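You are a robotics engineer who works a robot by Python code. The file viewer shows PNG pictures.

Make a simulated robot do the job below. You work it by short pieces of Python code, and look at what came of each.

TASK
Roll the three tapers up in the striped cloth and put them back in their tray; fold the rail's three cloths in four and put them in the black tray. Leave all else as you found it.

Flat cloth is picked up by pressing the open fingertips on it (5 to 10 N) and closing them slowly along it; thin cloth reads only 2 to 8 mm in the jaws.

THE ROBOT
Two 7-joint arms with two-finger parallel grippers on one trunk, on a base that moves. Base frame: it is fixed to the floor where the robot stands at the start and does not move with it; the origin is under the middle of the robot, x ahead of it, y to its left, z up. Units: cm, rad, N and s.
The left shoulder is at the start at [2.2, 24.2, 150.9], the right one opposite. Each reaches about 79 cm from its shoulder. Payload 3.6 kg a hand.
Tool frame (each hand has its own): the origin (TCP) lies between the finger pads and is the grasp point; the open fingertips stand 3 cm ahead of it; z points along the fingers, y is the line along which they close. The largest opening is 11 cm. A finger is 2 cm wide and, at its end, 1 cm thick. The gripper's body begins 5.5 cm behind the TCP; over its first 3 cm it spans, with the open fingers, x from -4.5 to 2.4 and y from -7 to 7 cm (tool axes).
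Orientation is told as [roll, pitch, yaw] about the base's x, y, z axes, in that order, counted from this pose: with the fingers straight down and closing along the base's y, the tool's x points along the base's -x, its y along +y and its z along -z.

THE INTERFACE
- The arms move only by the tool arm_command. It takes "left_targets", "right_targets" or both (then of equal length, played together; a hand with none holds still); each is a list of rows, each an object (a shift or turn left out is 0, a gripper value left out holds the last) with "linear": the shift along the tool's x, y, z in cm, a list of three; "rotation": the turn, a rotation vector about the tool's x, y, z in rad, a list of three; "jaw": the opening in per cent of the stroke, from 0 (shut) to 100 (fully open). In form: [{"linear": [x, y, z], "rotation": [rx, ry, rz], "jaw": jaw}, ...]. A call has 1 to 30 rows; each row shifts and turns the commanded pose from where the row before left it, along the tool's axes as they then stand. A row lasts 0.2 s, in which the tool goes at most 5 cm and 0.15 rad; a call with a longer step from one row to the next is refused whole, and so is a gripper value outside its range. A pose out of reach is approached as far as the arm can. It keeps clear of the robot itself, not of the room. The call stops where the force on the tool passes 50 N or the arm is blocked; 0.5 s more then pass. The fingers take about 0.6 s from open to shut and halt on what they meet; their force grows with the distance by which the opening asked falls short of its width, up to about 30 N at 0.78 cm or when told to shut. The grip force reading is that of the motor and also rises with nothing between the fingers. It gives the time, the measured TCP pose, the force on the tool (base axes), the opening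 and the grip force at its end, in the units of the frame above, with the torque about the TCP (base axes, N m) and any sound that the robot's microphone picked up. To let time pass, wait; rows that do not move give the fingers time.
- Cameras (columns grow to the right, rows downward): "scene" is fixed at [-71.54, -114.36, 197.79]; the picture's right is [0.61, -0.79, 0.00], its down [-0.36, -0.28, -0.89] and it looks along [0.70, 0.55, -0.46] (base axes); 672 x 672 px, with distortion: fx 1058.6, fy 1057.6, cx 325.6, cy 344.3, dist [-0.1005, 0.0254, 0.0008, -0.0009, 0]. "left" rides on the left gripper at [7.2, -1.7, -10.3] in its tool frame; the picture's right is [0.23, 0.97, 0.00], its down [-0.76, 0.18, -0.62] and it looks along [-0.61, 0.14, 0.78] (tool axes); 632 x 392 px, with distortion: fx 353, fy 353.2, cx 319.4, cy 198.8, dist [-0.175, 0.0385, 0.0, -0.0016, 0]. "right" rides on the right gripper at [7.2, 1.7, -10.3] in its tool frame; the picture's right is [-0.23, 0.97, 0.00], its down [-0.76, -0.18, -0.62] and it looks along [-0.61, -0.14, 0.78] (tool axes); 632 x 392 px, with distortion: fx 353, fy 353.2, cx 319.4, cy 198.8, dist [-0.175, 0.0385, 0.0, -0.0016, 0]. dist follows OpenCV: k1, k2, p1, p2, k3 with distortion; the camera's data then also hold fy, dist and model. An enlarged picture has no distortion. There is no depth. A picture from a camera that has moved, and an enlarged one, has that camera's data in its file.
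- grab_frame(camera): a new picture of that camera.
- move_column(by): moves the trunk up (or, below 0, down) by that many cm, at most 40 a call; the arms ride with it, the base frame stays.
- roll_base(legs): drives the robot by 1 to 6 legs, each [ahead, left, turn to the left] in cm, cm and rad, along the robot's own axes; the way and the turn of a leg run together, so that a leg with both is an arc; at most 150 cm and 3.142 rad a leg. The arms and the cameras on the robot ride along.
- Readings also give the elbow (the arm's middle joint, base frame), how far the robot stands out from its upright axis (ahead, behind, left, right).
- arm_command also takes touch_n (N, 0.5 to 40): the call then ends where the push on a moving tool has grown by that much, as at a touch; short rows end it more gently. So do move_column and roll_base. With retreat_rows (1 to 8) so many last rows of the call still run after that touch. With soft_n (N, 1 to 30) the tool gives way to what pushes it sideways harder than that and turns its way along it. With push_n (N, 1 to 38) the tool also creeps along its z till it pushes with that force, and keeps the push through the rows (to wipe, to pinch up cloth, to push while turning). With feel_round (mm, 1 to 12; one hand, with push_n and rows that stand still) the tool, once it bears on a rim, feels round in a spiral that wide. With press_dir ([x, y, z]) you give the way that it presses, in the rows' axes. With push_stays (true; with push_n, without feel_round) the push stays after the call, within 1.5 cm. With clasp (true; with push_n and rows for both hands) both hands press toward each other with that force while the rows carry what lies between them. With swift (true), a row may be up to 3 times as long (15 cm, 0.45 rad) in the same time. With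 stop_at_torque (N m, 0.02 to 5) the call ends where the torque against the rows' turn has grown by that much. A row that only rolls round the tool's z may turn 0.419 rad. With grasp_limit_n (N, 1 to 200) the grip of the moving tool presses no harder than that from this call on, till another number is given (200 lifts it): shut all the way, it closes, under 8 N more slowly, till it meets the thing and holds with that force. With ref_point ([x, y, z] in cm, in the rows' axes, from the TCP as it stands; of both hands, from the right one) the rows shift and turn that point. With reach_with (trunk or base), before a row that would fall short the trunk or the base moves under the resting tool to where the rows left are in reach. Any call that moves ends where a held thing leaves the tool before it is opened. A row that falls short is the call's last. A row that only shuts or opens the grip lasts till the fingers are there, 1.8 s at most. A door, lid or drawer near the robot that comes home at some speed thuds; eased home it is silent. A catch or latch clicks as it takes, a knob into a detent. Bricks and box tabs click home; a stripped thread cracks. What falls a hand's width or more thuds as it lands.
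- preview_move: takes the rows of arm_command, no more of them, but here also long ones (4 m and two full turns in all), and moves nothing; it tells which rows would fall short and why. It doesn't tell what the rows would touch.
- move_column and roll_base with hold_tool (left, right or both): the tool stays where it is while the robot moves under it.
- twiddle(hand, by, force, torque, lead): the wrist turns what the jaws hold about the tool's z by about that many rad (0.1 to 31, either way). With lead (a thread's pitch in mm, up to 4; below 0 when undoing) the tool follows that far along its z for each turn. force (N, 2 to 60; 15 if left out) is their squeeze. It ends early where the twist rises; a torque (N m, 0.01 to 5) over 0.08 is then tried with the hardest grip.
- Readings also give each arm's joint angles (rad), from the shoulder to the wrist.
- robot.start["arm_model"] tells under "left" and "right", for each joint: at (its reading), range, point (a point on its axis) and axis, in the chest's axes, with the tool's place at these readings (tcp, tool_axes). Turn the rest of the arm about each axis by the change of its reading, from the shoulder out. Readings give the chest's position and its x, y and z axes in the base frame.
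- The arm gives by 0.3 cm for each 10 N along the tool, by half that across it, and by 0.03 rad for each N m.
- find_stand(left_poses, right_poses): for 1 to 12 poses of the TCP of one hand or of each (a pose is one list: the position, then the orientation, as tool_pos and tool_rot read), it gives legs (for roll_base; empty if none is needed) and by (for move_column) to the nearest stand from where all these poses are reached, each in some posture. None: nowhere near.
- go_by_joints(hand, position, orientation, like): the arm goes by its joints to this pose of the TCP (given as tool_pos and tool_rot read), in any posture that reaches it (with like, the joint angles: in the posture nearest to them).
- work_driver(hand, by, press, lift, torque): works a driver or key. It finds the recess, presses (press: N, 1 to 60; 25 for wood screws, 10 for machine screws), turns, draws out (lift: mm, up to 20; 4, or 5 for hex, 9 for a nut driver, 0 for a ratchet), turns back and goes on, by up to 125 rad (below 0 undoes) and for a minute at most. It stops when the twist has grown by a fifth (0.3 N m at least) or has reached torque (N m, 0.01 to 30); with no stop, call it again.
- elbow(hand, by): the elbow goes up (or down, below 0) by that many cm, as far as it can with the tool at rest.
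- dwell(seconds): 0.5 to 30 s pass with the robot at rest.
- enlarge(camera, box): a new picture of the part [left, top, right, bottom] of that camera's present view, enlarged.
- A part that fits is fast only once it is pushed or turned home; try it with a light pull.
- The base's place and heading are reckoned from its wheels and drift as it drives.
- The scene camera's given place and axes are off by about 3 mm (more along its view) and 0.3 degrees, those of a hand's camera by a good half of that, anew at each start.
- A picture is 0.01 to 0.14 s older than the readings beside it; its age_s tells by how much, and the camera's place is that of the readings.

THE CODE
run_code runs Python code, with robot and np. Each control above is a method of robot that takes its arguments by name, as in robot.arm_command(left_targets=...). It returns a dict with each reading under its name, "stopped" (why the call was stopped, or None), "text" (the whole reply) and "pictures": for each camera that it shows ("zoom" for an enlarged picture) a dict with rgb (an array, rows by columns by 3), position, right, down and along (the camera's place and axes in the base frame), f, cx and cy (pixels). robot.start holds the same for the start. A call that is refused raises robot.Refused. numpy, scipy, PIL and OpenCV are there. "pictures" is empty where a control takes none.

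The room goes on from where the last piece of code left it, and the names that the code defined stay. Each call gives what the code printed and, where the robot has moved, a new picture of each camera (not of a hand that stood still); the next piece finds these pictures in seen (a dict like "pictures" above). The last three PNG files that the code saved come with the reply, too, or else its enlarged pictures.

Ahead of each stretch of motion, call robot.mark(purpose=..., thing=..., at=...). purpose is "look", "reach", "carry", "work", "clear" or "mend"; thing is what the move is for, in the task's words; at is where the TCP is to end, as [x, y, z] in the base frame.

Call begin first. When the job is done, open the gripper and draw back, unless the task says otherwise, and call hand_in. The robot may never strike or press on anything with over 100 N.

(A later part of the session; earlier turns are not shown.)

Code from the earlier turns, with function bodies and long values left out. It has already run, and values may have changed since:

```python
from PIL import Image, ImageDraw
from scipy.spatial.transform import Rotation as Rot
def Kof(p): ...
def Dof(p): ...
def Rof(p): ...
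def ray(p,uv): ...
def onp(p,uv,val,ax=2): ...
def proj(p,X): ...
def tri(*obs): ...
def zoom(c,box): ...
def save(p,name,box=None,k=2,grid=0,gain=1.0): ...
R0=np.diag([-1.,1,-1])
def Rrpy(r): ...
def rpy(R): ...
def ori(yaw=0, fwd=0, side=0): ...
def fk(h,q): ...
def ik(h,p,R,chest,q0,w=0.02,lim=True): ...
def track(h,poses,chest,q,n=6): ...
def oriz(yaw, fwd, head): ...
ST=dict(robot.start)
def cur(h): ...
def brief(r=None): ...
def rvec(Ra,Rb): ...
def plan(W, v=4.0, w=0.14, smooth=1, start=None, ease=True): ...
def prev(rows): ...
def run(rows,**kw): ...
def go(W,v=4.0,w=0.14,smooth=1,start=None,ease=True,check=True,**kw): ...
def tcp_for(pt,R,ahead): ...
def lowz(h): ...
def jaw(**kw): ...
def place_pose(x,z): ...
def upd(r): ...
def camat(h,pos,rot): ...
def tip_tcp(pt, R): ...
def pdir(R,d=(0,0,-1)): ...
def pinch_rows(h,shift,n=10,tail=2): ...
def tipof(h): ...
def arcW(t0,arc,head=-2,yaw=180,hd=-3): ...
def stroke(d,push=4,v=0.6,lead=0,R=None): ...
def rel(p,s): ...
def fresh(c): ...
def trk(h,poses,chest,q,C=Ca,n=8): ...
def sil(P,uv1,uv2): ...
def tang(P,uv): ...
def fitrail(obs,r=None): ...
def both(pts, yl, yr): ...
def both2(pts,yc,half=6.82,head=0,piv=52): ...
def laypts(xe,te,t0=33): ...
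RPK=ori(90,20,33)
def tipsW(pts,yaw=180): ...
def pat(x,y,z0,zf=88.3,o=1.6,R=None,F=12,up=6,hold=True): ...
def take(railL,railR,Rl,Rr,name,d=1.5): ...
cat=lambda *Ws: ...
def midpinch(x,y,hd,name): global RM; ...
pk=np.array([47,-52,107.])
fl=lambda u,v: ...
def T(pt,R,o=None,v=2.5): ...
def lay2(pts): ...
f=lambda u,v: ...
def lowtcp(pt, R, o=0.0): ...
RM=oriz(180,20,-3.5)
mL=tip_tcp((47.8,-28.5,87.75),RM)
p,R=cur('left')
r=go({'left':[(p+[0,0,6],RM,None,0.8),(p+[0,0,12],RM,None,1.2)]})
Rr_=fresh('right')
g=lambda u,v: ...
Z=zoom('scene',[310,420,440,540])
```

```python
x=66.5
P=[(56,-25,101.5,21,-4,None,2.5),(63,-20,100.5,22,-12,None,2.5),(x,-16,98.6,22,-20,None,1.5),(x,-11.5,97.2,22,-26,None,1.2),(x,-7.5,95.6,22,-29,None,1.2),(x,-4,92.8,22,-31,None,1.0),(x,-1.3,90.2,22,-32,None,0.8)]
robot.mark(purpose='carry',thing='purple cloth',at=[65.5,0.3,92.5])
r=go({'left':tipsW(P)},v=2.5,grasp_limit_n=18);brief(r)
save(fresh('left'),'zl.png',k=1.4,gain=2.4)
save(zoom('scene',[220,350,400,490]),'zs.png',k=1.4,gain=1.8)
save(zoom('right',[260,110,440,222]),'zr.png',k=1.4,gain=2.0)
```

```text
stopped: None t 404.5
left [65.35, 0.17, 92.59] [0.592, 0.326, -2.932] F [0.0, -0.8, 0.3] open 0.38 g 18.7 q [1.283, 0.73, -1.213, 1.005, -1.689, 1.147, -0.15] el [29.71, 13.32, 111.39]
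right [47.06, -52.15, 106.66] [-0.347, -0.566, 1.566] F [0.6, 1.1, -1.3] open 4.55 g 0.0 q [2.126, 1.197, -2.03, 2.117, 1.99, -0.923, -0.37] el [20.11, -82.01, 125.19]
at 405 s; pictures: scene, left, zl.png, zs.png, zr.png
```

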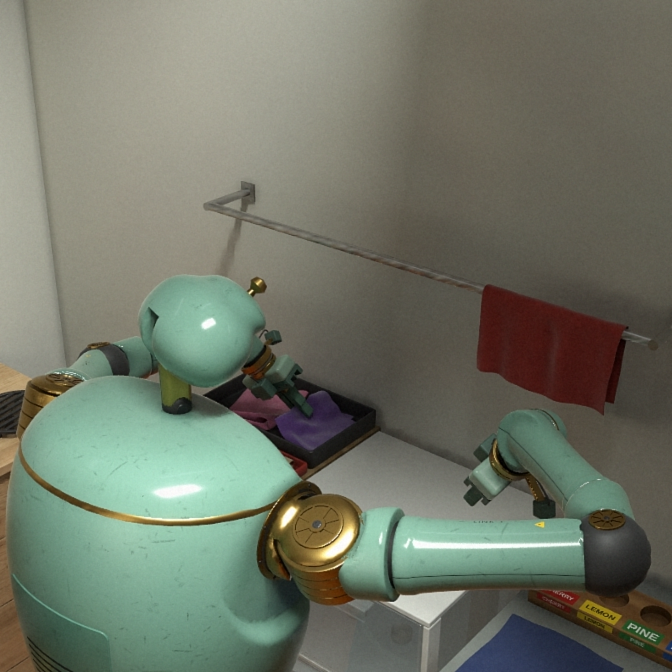

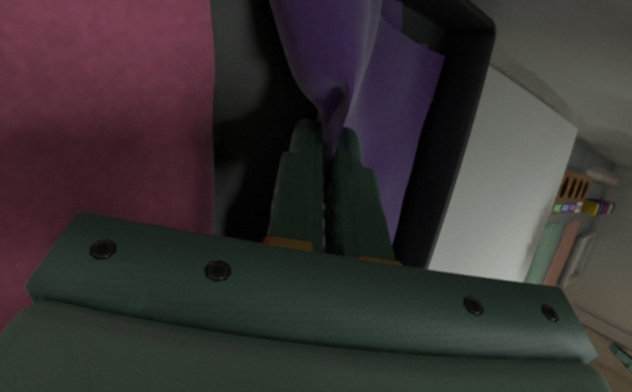

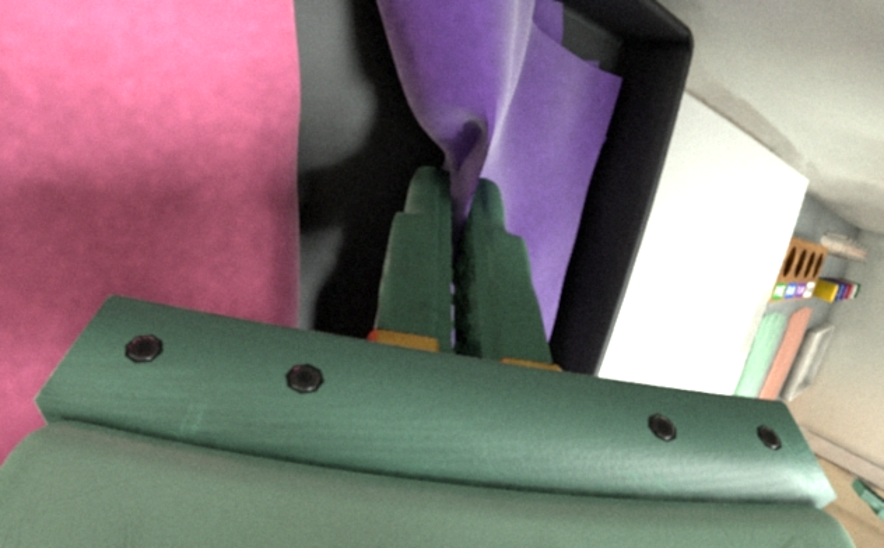

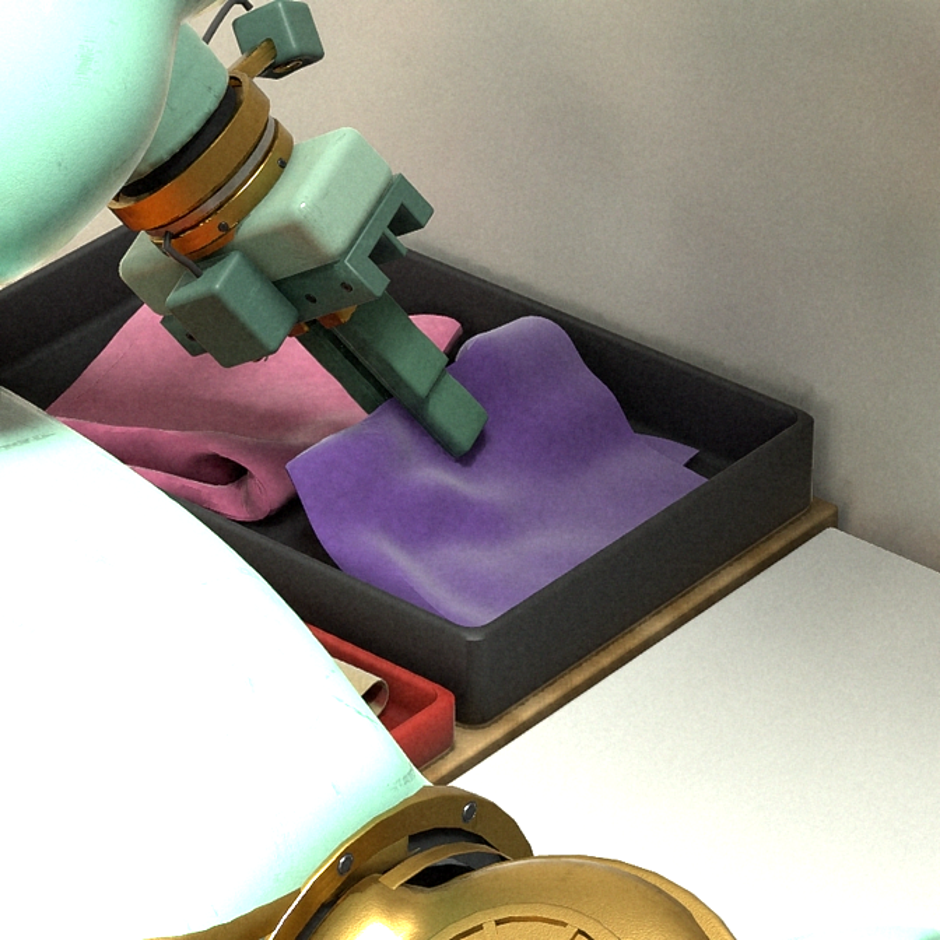

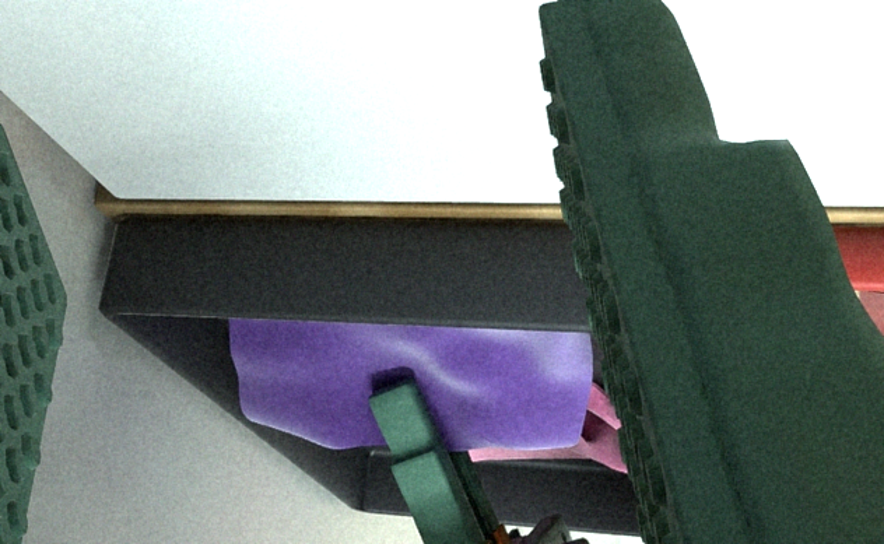

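```python
L=fresh('left')
print([onp(L,uv,89).round(1).tolist() for uv in[(212,20),(214,100),(214,200),(444,56),(412,170)]])
P=[(x,-0.6,90.4,22,-32,1.8,0.3),(x,0.8,91.2,22,-32,2.6,0.6),(x,2.9,92.9,22,-30,2.6,1.0),(x-1,3,97.5,22,-18,2.4,2)]
robot.mark(purpose='clear',thing='purple cloth',at=[64.5,4,100])
r=go({'left':tipsW(P)},v=2);brief(r)
save(fresh('left'),'zl.png',k=1.4,gain=2.4)
save(zoom('scene',[220,350,400,490]),'zs.png',k=1.4,gain=1.8)
save(zoom('right',[260,110,440,222]),'zr.png',k=1.4,gain=2.0)
```

```text
[[70.3, 3.7, 89.0], [67.5, 3.1, 89.0], [63.4, 2.6, 89.0], [72.5, -10.2, 89.0], [65.3, -9.9, 89.0]]
stopped: None t 407.3
left [64.28, 3.89, 100.18] [0.337, 0.366, -3.011] F [0.2, 0.2, -0.1] open 2.59 g 0.0 q [1.504, 0.845, -1.351, 1.201, -1.93, 1.325, -0.007] el [28.91, 16.02, 116.81]
right [47.05, -52.16, 106.65] [-0.347, -0.566, 1.566] F [0.6, 1.3, -1.4] open 4.55 g 0.1 q [2.126, 1.197, -2.03, 2.117, 1.99, -0.923, -0.37] el [20.11, -82.01, 125.19]
at 407 s; pictures: scene, left, zl.png, zs.png, zr.png
```

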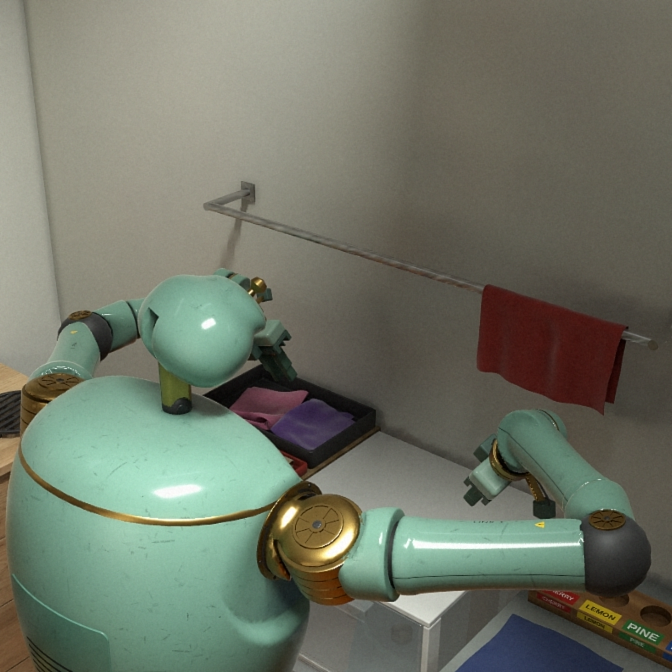

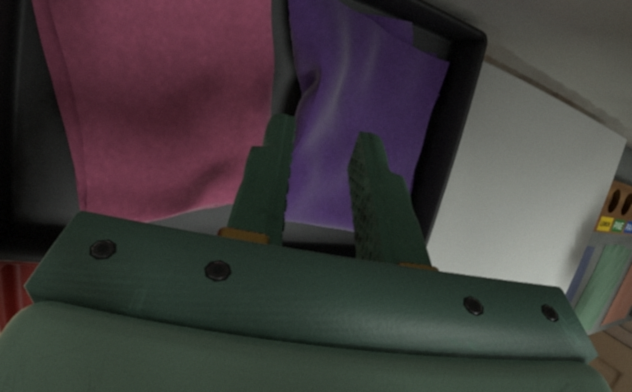

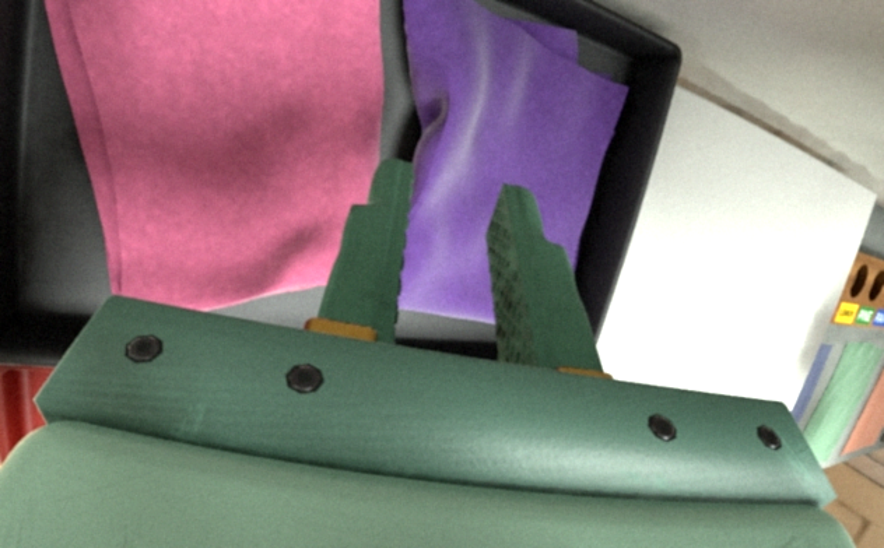

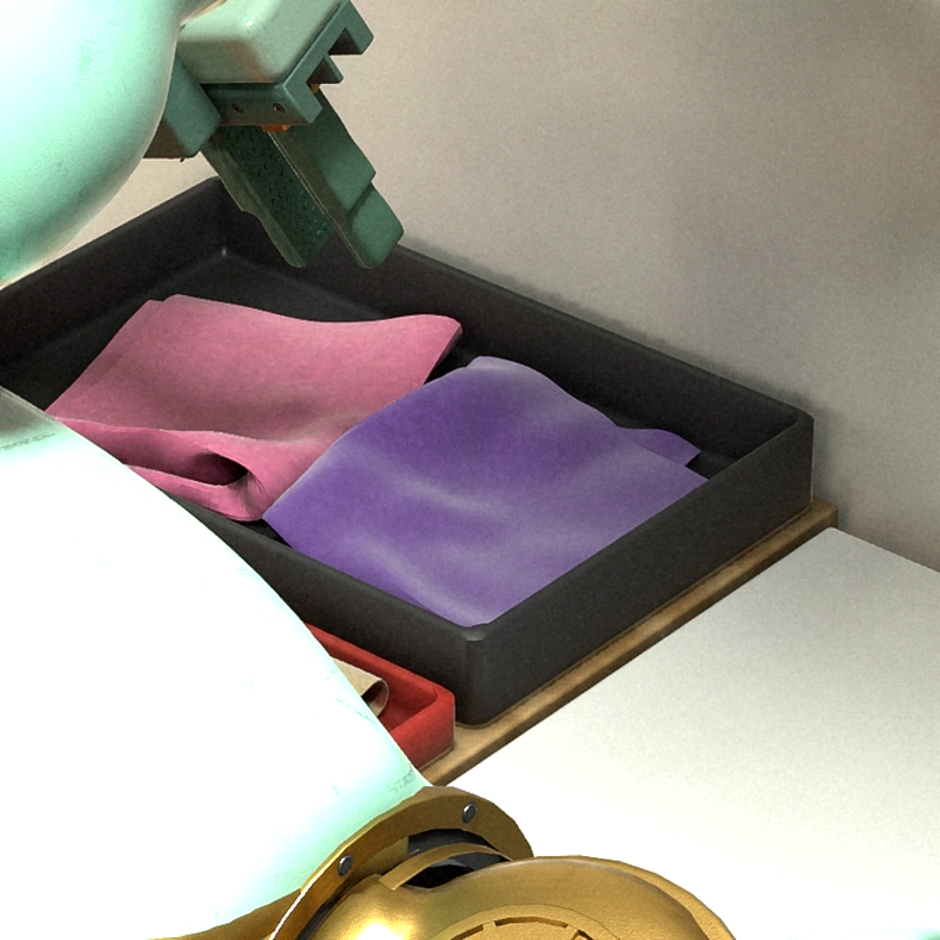

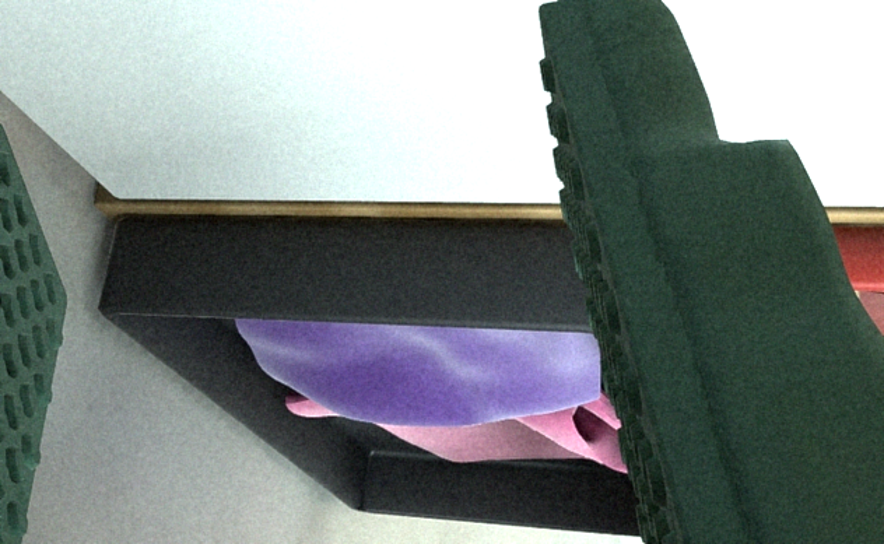

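```python
Z=zoom('right',[260,110,440,222]);L=fresh('left');S=zoom('scene',[220,350,400,490])
for uv in [(300,392),(360,421),(440,426),(520,415),(597,398)]: print(uv,[onp(Z,(uv[0]/1.4,uv[1]/1.4),y,1).round(1).tolist() for y in(1,2.5)])
for uv in [(290,5),(297,70),(300,100),(292,140),(287,222),(352,230),(448,62),(412,22)]: print(uv,[onp(L,uv,z).round(1).tolist() for z in(89,91.5)])
print('corner',tri((S,(263/1.4,517/1.4)),(L,(286,222))))
```

```text
(300, 392) [[71.1, 1.0, 90.0], [71.8, 2.5, 89.5]]
(360, 421) [[68.1, 1.0, 91.2], [68.7, 2.5, 90.8]]
(440, 426) [[64.4, 1.0, 91.3], [65.0, 2.5, 90.8]]
(520, 415) [[61.0, 1.0, 90.6], [61.5, 2.5, 90.2]]
(597, 398) [[57.9, 1.0, 89.8], [58.3, 2.5, 89.3]]
(290, 5) [[72.5, 3.1, 89.0], [71.9, 3.8, 91.5]]
(297, 70) [[68.7, 1.8, 89.0], [68.5, 2.7, 91.5]]
(300, 100) [[66.9, 1.2, 89.0], [66.9, 2.1, 91.5]]
(292, 140) [[64.2, 1.2, 89.0], [64.5, 2.1, 91.5]]
(287, 222) [[58.3, 0.3, 89.0], [59.3, 1.3, 91.5]]
(352, 230) [[57.9, -5.3, 89.0], [58.9, -3.6, 91.5]]
(448, 62) [[72.4, -10.2, 89.0], [71.8, -8.0, 91.5]]
(412, 22) [[74.2, -5.9, 89.0], [73.4, -4.2, 91.5]]
corner (array([58.94,  0.8 , 90.37]), [0.2, 0.2])
at 407 s; pictures: 534_zoom.png, 536_zoom.png
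```

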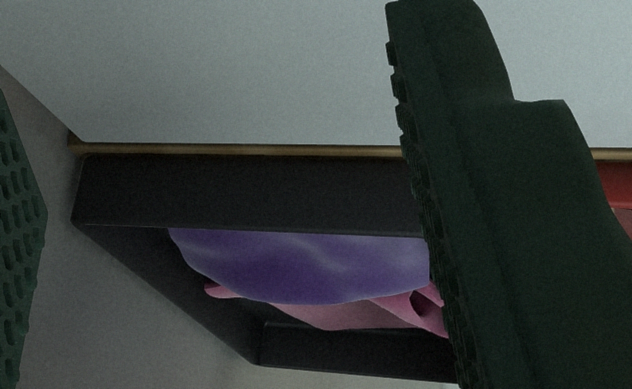

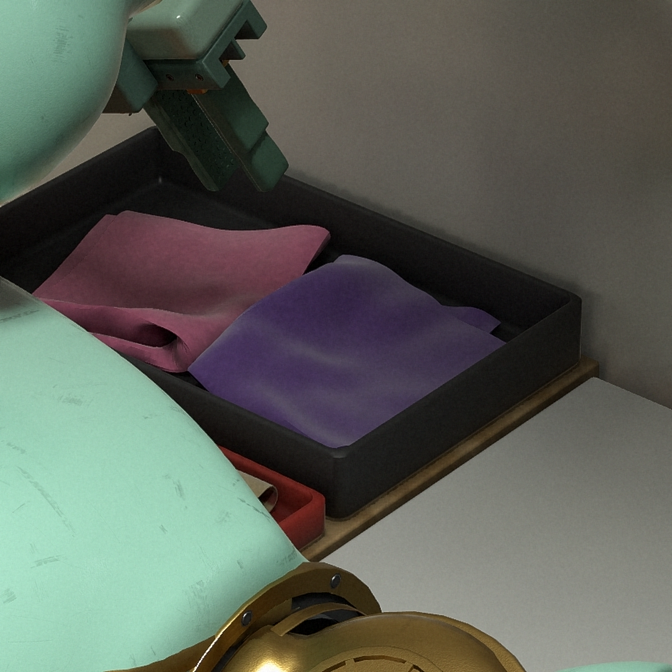

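```python
robot.mark(purpose='work',thing='purple cloth',at=[65,0.1,91.6])
RP=oriz(180,20,3)
r=pat(65.2,0.1,94,zf=88.3,o=1.6,R=RP,F=12)
robot.mark(purpose='clear',thing='purple cloth',at=[62,-1,101])
p,R=cur('left')
r=go({'left':[(p+[0,0,2],RP,None,1),(p+[-3,-1,10],RP,None,3)]});brief(r)
save(fresh('left'),'zl.png',k=1.4,gain=2.4)
save(zoom('scene',[220,350,400,490]),'zs.png',k=1.4,gain=1.8)
Z=zoom('right',[260,110,440,222]);save(Z,'zr.png',k=1.4,gain=2.0)
print({k:v for k,v in ST.items() if 'base' in k or 'chest' in k or 'column' in k or 'trunk' in k})
```

```text
pat None [-0.5, 0.0, 1.6] 88.44865206021095
stopped: None t 412.2
left [62.12, -1.01, 101.47] [-0.003, 0.353, -3.084] F [-0.6, -0.3, 0.2] open 1.57 g 0.0 q [1.669, 0.761, -1.562, 1.428, -2.286, 1.541, 0.302] el [31.0, 13.89, 119.9]
right [47.05, -52.16, 106.65] [-0.347, -0.566, 1.566] F [0.6, 1.2, -1.4] open 4.55 g 0.1 q [2.126, 1.197, -2.03, 2.117, 1.99, -0.923, -0.37] el [20.11, -82.01, 125.19]
{'trunk travel left (down, up)': [-32.2, 44.1], 'chest position': [4.72, -29.81, 120.84], 'chest axes': [[0.9916, 0.0062, -0.1291], [-0.0062, 1.0, 0.0], [0.1291, 0.0008, 0.9916]]}
at 412 s; pictures: scene, left, zl.png, zs.png, zr.png
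```

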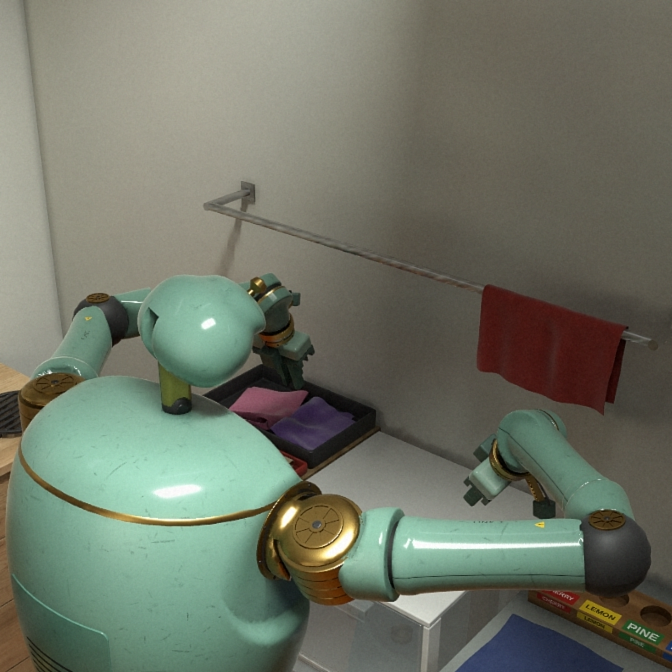

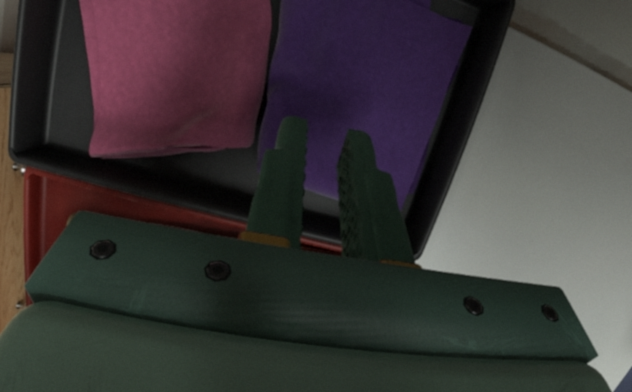

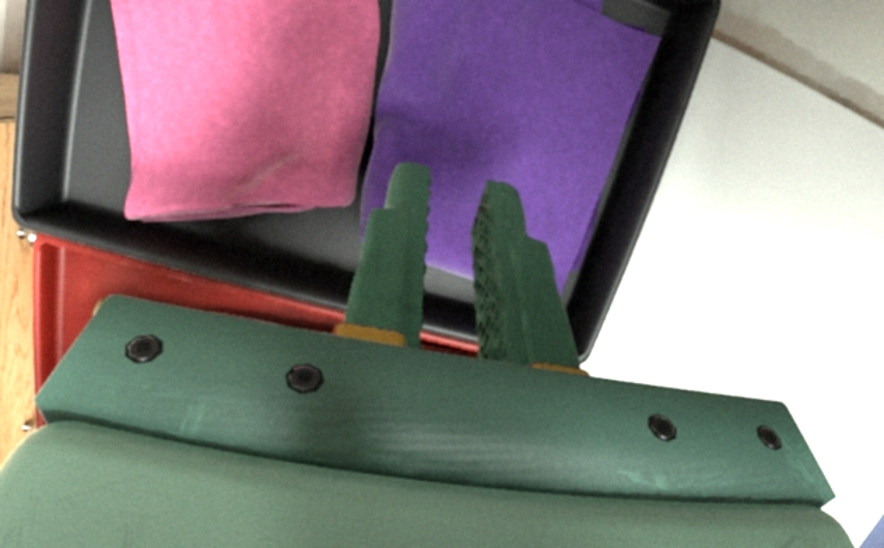

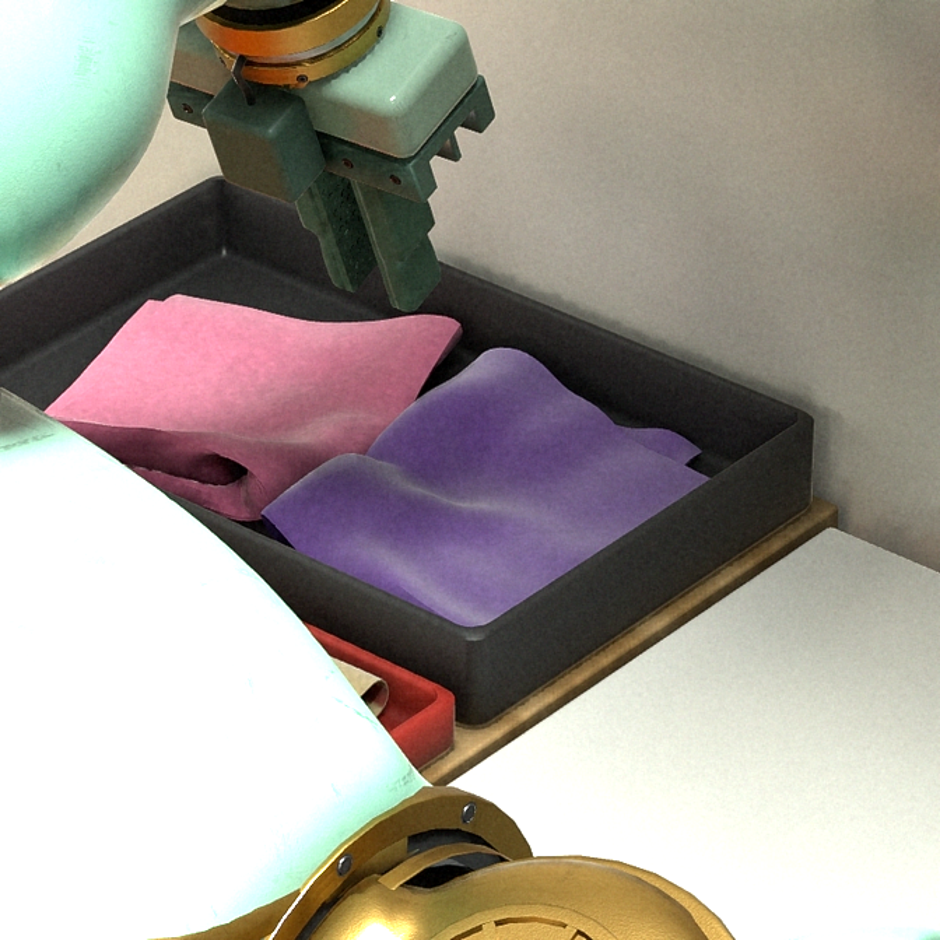

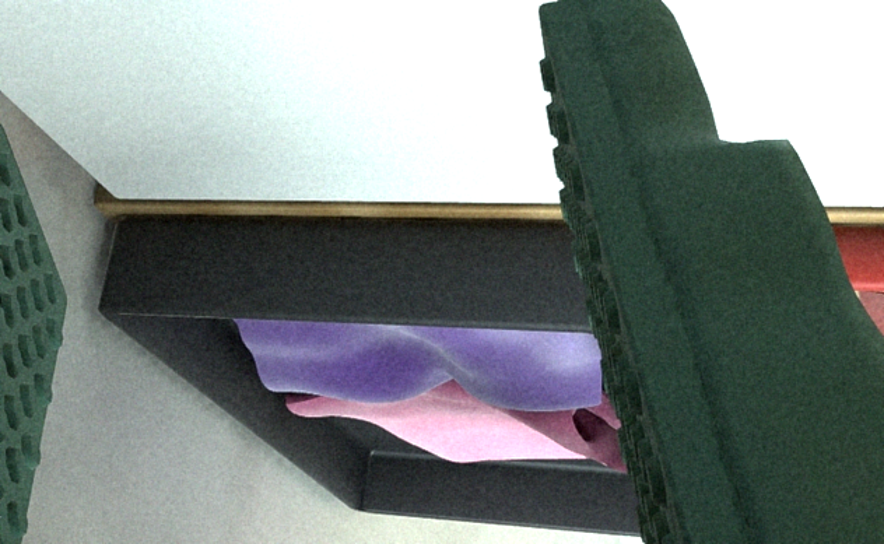

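```python
Z=zoom('scene',[460,260,672,440]);save(Z,'zs.png',k=1.4,gain=1.8,grid=50)
def poseof(p,R):
    return list(map(float,p))+list(map(float,Rot.from_matrix(R@R0.T).as_euler('xyz')))
print(poseof(*cur('left')),ST['left_tool_rot'])
for t in (30,40):
    H=Rot.from_euler('z',-1.4,degrees=True).as_matrix()
    Rl=H@ori(270,t);Rr=H@ori(90,t);tz=Rl[:,2]
    rl=np.array([64.0,-44.8,129.15]);rr=np.array([63.6,-60.2,129.15])
    W={'left':[((52,-22,125),ori(225,25),4.6),(rl-tz*8,Rl,4.6),(rl-tz*1.5,Rl)],'right':[((50,-60,122),ori(90,25,15),4.6),(rr-tz*8,Rr,4.6),(rr-tz*1.5,Rr)]}
    print(t,prev(plan(W)))
    print(robot.find_stand(left_poses=[poseof(rl-tz*k,Rl) for k in(1.5,8)],right_poses=[poseof(rr-tz*k,Rr) for k in(1.5,8)])['text'])
print(ST['text'])
```

```text
[62.12, -1.01, 101.47, -0.0029999999999998916, 0.3530000000000002, -3.0839999999999996] [-0.003, 0.353, -3.084]
30 left hand would fall short: row 14, 15, 16, 17 (row 14: joint 2 at its end (1 is at the shoulder); short by 0.8 cm and 0.017 rad; no clear posture reaches the last pose from here; it does with the base 7.1 cm ahead and -7.1 to the left and the trunk moved by 15.0; with reach_with the robot looks for a place from which the rows are in reach)
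legs: [[0.0, -22.5, 0.0]]
by: 30.0
40 left hand would fall short: row 15, 16, 17 (row 15: joint 2 at its end (1 is at the shoulder); short by 0.8 cm and 0.017 rad; no clear posture reaches the last pose from here; it does with the base 7.1 cm ahead and -7.1 to the left; it does with the tool turned by [-0.297, -0.367, -0.244] rad about the base axes; with reach_with the robot looks for a place from which the rows are in reach)
legs: [[0.0, -22.5, 0.0]]
by: 20.0
time_s: 412.2
left_tool_pos: [62.12, -1.01, 101.47]
left_tool_rot: [-0.003, 0.353, -3.084]
left_force: [-0.6, -0.3, 0.2]
left_torque: [0.05, -0.06, 0.01]
left_opening: 1.57
left_grasp_force: 0.0
left_joint angles: [1.669, 0.761, -1.562, 1.428, -2.286, 1.541, 0.302]
left_elbow: [31.0, 13.89, 119.9]
right_tool_pos: [47.05, -52.16, 106.65]
right_tool_rot: [-0.347, -0.566, 1.566]
right_force: [0.6, 1.2, -1.4]
right_torque: [-0.03, 0.0, -0.01]
right_opening: 4.55
right_grasp_force: 0.1
right_joint angles: [2.126, 1.197, -2.03, 2.117, 1.99, -0.923, -0.37]
right_elbow: [20.11, -82.01, 125.19]
left joints allow a turn about the tool's z of: [3.491, -2.967]
trunk travel left (down, up): [-32.2, 44.1]
robot x, y, heading: [-0.17, -29.94, 0.002]
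stands out: [68.0, 28.0, 50.0, 59.0]
chest position: [4.72, -29.81, 120.84]
chest axes: [[0.9916, 0.0062, -0.1291], [-0.0062, 1.0, 0.0], [0.1291, 0.0008, 0.9916]]
at 412 s; pictures: scene, zs.png
```

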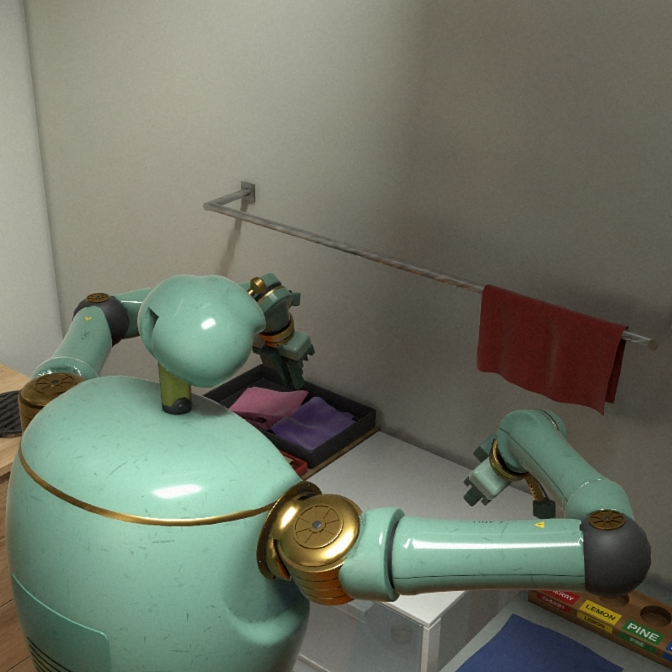

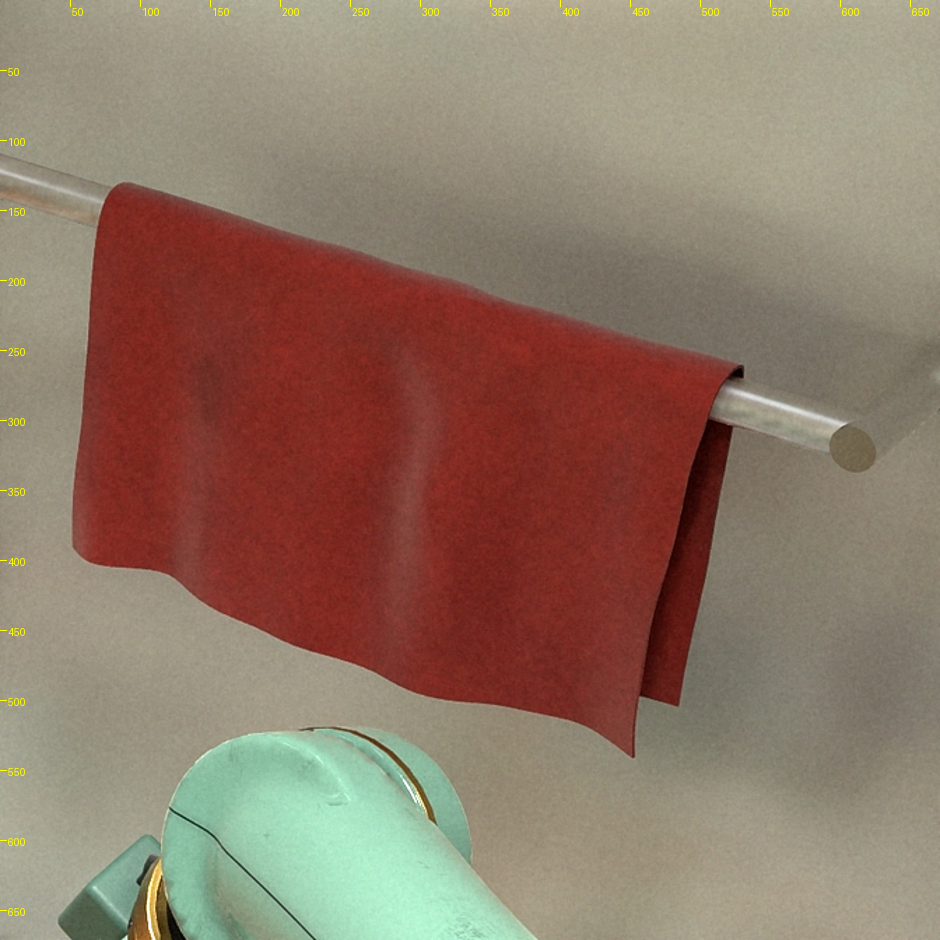

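```python
for n,uv in dict(front=(452,540),back=(484,504),top=(527,262),railend=(608,319)).items(): print(n,[onp(Z,uv,y,1).round(1).tolist() for y in(-64,-65)])
for n,uv in dict(tl=(86,131),bl=(53,392),tr=(527,262),railend=(608,319)).items(): print(n,onp(Z,uv,63.8,0).round(1),onp(Z,uv,129.9 if n!='railend' else 129.1,2).round(1))
BC=np.array([-0.17,-29.94,0])
def eq(W,th):
    H=Rot.from_euler('z',-th).as_matrix()
    return {h:[(BC+H@(np.array(w[0],float)-BC),H@w[1])+tuple(w[2:]) for w in ws] for h,ws in W.items()}
def railW(t):
    H=Rot.from_euler('z',-1.4,degrees=True).as_matrix()
    Rl=H@ori(270,t);Rr=H@ori(90,t);tz=Rl[:,2]
    rl=np.array([64.0,-44.8,129.15]);rr=np.array([63.6,-60.2,129.15])
    return {'left':[((50,-30,122),ori(235,25),4.6),(rl-tz*10,Rl,4.6),(rl-tz*1.5,Rl)],'right':[((46,-62,124),ori(90,25,15),4.6),(rr-tz*10,Rr,4.6),(rr-tz*1.5,Rr)]}
for th in(-0.12,-0.18,-0.25):
    W=cat(railW(33),both2([(61,133.5,33,None,2),(55,135,33,None,2),(51,131,33,None,3)],-52.5,7.7),both2([(53,112,33,None,4)],-38,7.7),both2(laypts(46.5,25)[:-1]+[(44,91.5,25,3,1),(44.5,96,22,3,2)],-35,7.7))
    print(th,prev(plan(eq(W,th))))
```

```text
front [[61.4, -64.0, 116.2], [58.8, -65.0, 117.8]]
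back [[65.0, -64.0, 116.5], [62.2, -65.0, 118.1]]
top [[66.0, -64.0, 129.3], [63.3, -65.0, 130.6]]
railend [[78.6, -64.0, 121.1], [75.6, -65.0, 122.6]]
tl [ 63.8 -41.3 130.6] [ 65.2 -40.5 129.9]
bl [ 63.8 -40.6 115.4] [ 40.  -53.5 129.9]
tr [ 63.8 -64.8 130.4] [ 64.7 -64.5 129.9]
railend [ 63.8 -69.  128.7] [ 63.  -69.2 129.1]
-0.12 left hand would fall short: row 8, 9, 10, 11 (row 8: joint 2 at its end (1 is at the shoulder); short by 4.7 cm and 0.087 rad; another posture of the arm reaches the last pose; with reach_with the robot looks for a place from which the rows are in reach)
-0.18 left hand would fall short: row 7, 8, 9, 10 (row 7: joint 2 at its end (1 is at the shoulder); short by 0.5 cm and 0.017 rad; another posture of the arm reaches the last pose; with reach_with the robot looks for a place from which the rows are in reach)
-0.25 every row is in reach
at 412 s; pictures: scene
```

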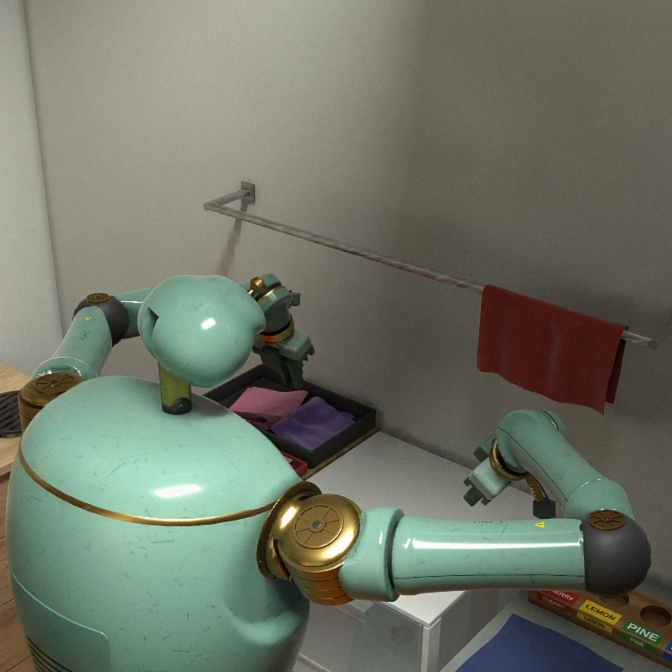

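```python
th=-0.27
Wl=cat(railW(28),both2([(61,133.5,30,None,2),(55,135,33,None,2),(51,131,33,None,3)],-52.5,7.7),both2([(53,112,33,None,4)],-38,7.7),both2(laypts(47,27)[:-1]+[(44.4,91.5,25,3,1),(45,96,22,3,2)],-34,7.7))
print(prev(plan(eq(Wl,th))))
RM0=oriz(180,20,0)
Lp=[((46,-28,99.5),ori(235,20),5),(tip_tcp((45,-34,87.7),RM0),RM0),(tip_tcp((51,-34,87.7),RM0),RM0),(tip_tcp((51,-34,99.7),RM0),RM0)]+tipsW([(56,-27,101.5,21,-4,None,2.5),(63,-20,100.5,22,-12,None,2.5),(x,-11.5,97.2,22,-26,None,1.2),(x,-1.3,91.2,22,-32,None,0.8),(x,3,94,22,-30,None,1)])
W2={'left':Lp,'right':[((46,-50,102),ori(90,20,14),4)]+[(pk+[1,-5,0],RPK)]*(len(Lp)-1)}
W3=cat({h:[w for w in Wl[h][-7:]] for h in Wl},W2)
print(prev(plan(eq(W3,th))))
for h in Wl: print(h,[np.round(w[0],1).tolist() for w in eq(railW(28),th)[h]])
```

```text
left hand would fall short: row 8, 9, 10 (row 8: the arm is stretched; short by 2.5 cm and 0.052 rad; another posture of the arm reaches the last pose; with reach_with the robot looks for a place from which the rows are in reach)
every row is in reach
left [[48.2, -16.6, 122.0], [61.1, -28.3, 138.0], [65.0, -27.3, 130.5]]
right [[52.9, -48.5, 124.0], [64.8, -43.2, 138.0], [68.7, -42.3, 130.5]]
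at 412 s; pictures: scene
```

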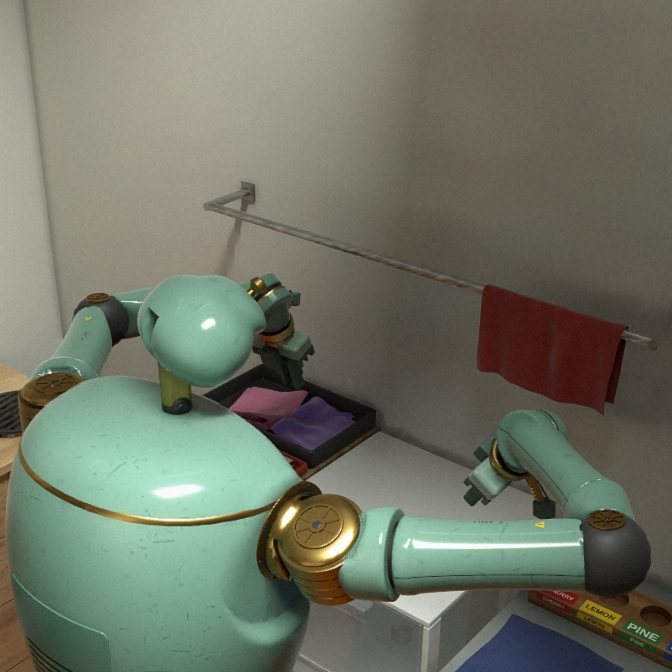

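```python
for th,t in((-0.27,33),(-0.33,30),(-0.33,33),(-0.38,30)):
    Wr=railW(t);Wr={h:[(np.array(w[0])+[1.0,-0.5,0],)+tuple(w[1:]) for w in ws] for h,ws in Wr.items()}
    Wl=cat(Wr,both2([(61,133.5,33,None,2),(55,135,33,None,2),(51,131,33,None,3)],-52.5,7.7),both2([(53,112,33,None,4)],-39,7.7),both2(laypts(47,27)[:-1]+[(44.4,91.5,25,3,1),(45,96,22,3,2)],-35,7.7))
    print(th,t,prev(plan(eq(Wl,th)))[:150])
    print('   ',prev(plan(eq(cat({h:[w for w in Wl[h][-7:]] for h in Wl},W2),th)))[:150])
```

```text
-0.27 33 left hand would fall short: row 8, 9 (row 8: the arm is stretched; short by 0.9 cm and 0.017 rad; another posture of the arm reaches the last pose; wi
    every row is in reach
-0.33 30 left hand would fall short: row 8 (row 8: the arm is stretched; short by 0.3 cm and 0.0 rad; another posture of the arm reaches the last pose; with re
    every row is in reach
-0.33 33 every row is in reach
    every row is in reach
-0.38 30 left hand would fall short: row 26 (row 26: joint 5, 7 at its end (1 is at the shoulder); short by 0.9 cm and 0.0 rad; another posture of the arm reac
    every row is in reach
at 412 s; pictures: scene
```

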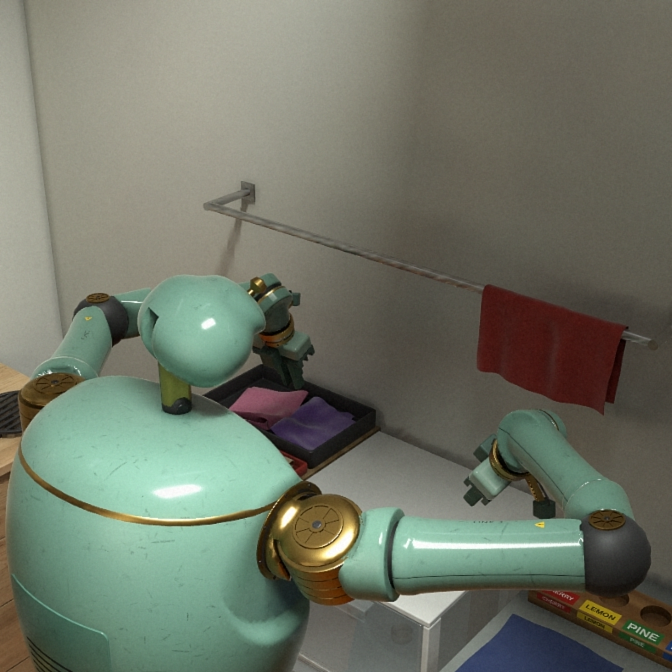

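```python
th=-0.33
Wa={'left':[((52,-27,112),oriz(215,22,-12),3),((50,-41,131),ori(270,31),4.6)],'right':[((42,-64,116),ori(90,24,22),4.6),((46.5,-60,131),ori(90,31,3),4.6)]}
We=eq(Wa,th);print({h:[np.round(w[0],1).tolist() for w in ws] for h,ws in We.items()})
robot.mark(purpose='reach',thing='red cloth',at=[61,-52.5,133.8])
r=go(We,v=4);brief(r)
r=upd(robot.roll_base(legs=[[0,0,th]]));brief(r);print(ST['robot x, y, heading'])
```

```text
{'left': [[48.2, -10.3, 112.0], [50.9, -24.1, 131.0]], 'right': [[50.8, -48.5, 116.0], [53.7, -43.3, 131.0]]}
stopped: None t 416.0
left [50.97, -24.19, 130.98] [0.539, 0.002, -1.239] F [-0.5, 0.1, 0.2] open 4.58 g 0.0 q [2.29, 0.216, -1.484, 1.426, -2.435, 2.328, 2.196] el [32.2, -1.6, 138.11]
right [53.74, -43.22, 131.06] [-0.539, -0.056, 1.904] F [0.1, 0.5, -0.8] open 4.55 g 0.1 q [2.506, 0.579, -1.854, 1.553, 2.412, -1.545, -0.476] el [26.61, -68.6, 140.01]
stopped: None t 417.3
left [49.84, -41.63, 130.96] [0.541, 0.005, -1.58] F [-0.3, 0.4, 0.4] open 4.58 g 0.1 q [2.29, 0.215, -1.484, 1.426, -2.435, 2.33, 2.196] el [39.69, -14.0, 138.09]
right [46.11, -60.48, 131.04] [-0.541, -0.059, 1.566] F [0.1, 1.0, -0.8] open 4.55 g 0.0 q [2.505, 0.581, -1.852, 1.555, 2.412, -1.543, -0.476] el [12.19, -75.29, 139.9]
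[-0.16, -29.88, -0.333]
at 417 s; pictures: scene, right, left
```

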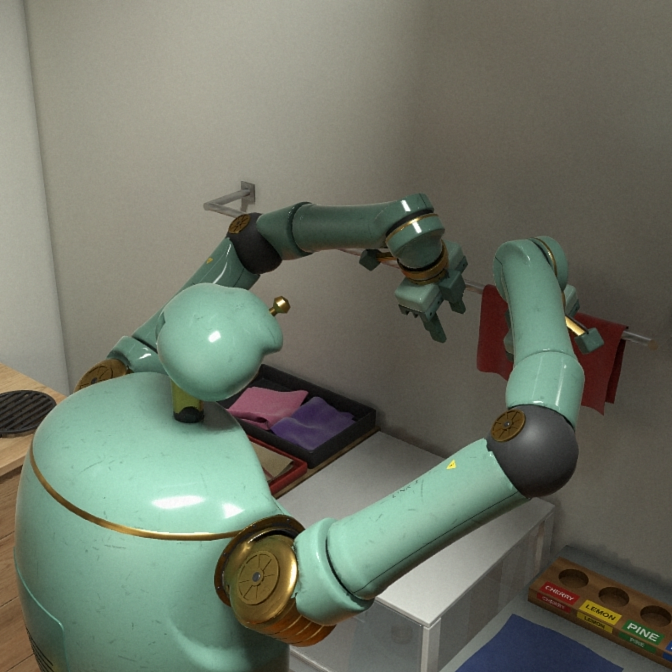

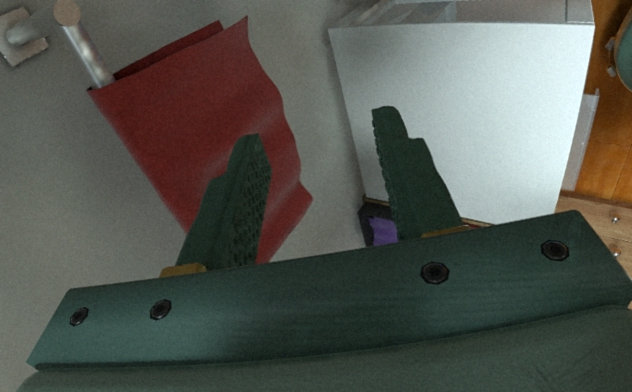

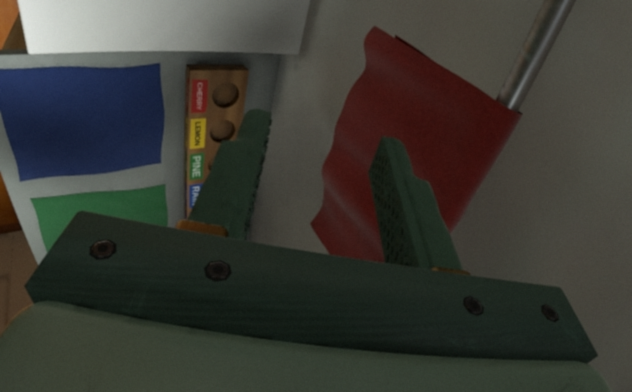

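```python
L=seen['left'];Rr_=seen['right'];La,Ra=L,Rr_
print('left rail',[onp(L,uv,129.15).round(1).tolist() for uv in[(559,0),(509,104)]],'cloth edge',onp(L,(521,114),130).round(1))
print('right rail',[onp(Rr_,uv,129.15).round(1).tolist() for uv in[(68,12),(103,82)]],'cloth edge',onp(Rr_,(87,90),130).round(1))
print('front corner',tri((Rr_,(247,15)),(L,(311,225))),tri((Rr_,(247,15)),(Z,(452,540))),'back',tri((Rr_,(219,21)),(Z,(484,504))))
print('top corner',tri((Rr_,(87,90)),(Z,(527,262))),'end',tri((Rr_,(68,12)),(Z,(608,319))))
print('left front corner',tri((Rr_,(313,199)),(L,(376,27))))
print('unit corners',onp(Rr_,(329,29),87.9),onp(Rr_,(593,23),87.9),onp(L,(299,53),87.6),onp(L,(28,53),87.6))
```

```text
left rail [[64.2, -33.3, 129.2], [64.4, -39.6, 129.2]] cloth edge [ 64.7 -39.9 130. ]
right rail [[61.3, -68.5, 129.2], [62.2, -64.1, 129.2]] cloth edge [ 63. -64. 130.]
front corner (array([ 63.33, -62.74, 114.65]), [0.59, 0.59]) (array([ 62.04, -63.32, 115.51]), [0.45, 0.45]) back (array([ 65.33, -63.38, 115.91]), [0.52, 0.52])
top corner (array([ 68.45, -63.11, 128.02]), [0.02, 0.02]) end (array([ 65.25, -68.5 , 127.69]), [0.23, 0.23])
left front corner (array([ 64.26, -39.59, 114.37]), [0.81, 0.81])
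unit corners [ 71.88 -52.41  87.9 ] [ 33.99 -51.84  87.9 ] [ 74.41 -51.44  87.6 ] [ 35.53 -51.01  87.6 ]
at 417 s; pictures: none, as the robot has not moved
```

```python
ZLa=zoom('left',[470,0,632,120]);ZRa=zoom('right',[30,0,190,100])
H=Rot.from_euler('z',-1.6,degrees=True).as_matrix()
Rl=H@ori(270,33);Rr=H@ori(90,33);tz=Rl[:,2]
rl=np.array([64.1,-44.3,129.15]);rr=np.array([63.3,-59.7,129.15])
robot.mark(purpose='reach',thing='red cloth',at=(rl-tz*6).tolist())
r=go({'left':[((56,-43.5,135.5),Rl,4.6),(rl-tz*6,Rl,4.6,2)],'right':[((54.5,-59.8,135.5),Rr,4.6),(rr-tz*6,Rr,4.6,2)]},v=3);brief(r)
ZLb=zoom('left',[280,0,420,87]);ZRb=zoom('right',[230,0,370,87])
def side(ps,name,gain=1.6):
    im=np.hstack([np.clip(p['rgb']*gain,0,255).astype(np.uint8)[:392] for p in ps]);Image.fromarray(im).save(name)
print([p['rgb'].shape for p in(ZLa,ZLb,ZRa,ZRb)])
side([ZLa,ZLb],'zl.png');side([ZRa,ZRb],'zr.png')
```

```text
stopped: None t 419.8
left [60.89, -44.05, 134.12] [0.574, 0.002, -1.595] F [-0.5, 0.2, 0.4] open 4.58 g 0.0 q [2.267, -0.021, -1.552, 0.719, -2.423, 2.11, 1.838] el [37.8, -21.1, 137.38]
right [60.13, -59.43, 134.17] [-0.576, 0.002, 1.542] F [-0.1, 1.1, -0.4] open 4.55 g 0.0 q [2.285, 0.042, -1.756, 0.548, 2.409, -1.707, -0.827] el [23.89, -62.0, 137.41]
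[(389, 632, 3), (389, 632, 3), (389, 632, 3), (389, 632, 3)]
at 420 s; pictures: scene, right, left, zl.png, zr.png
```

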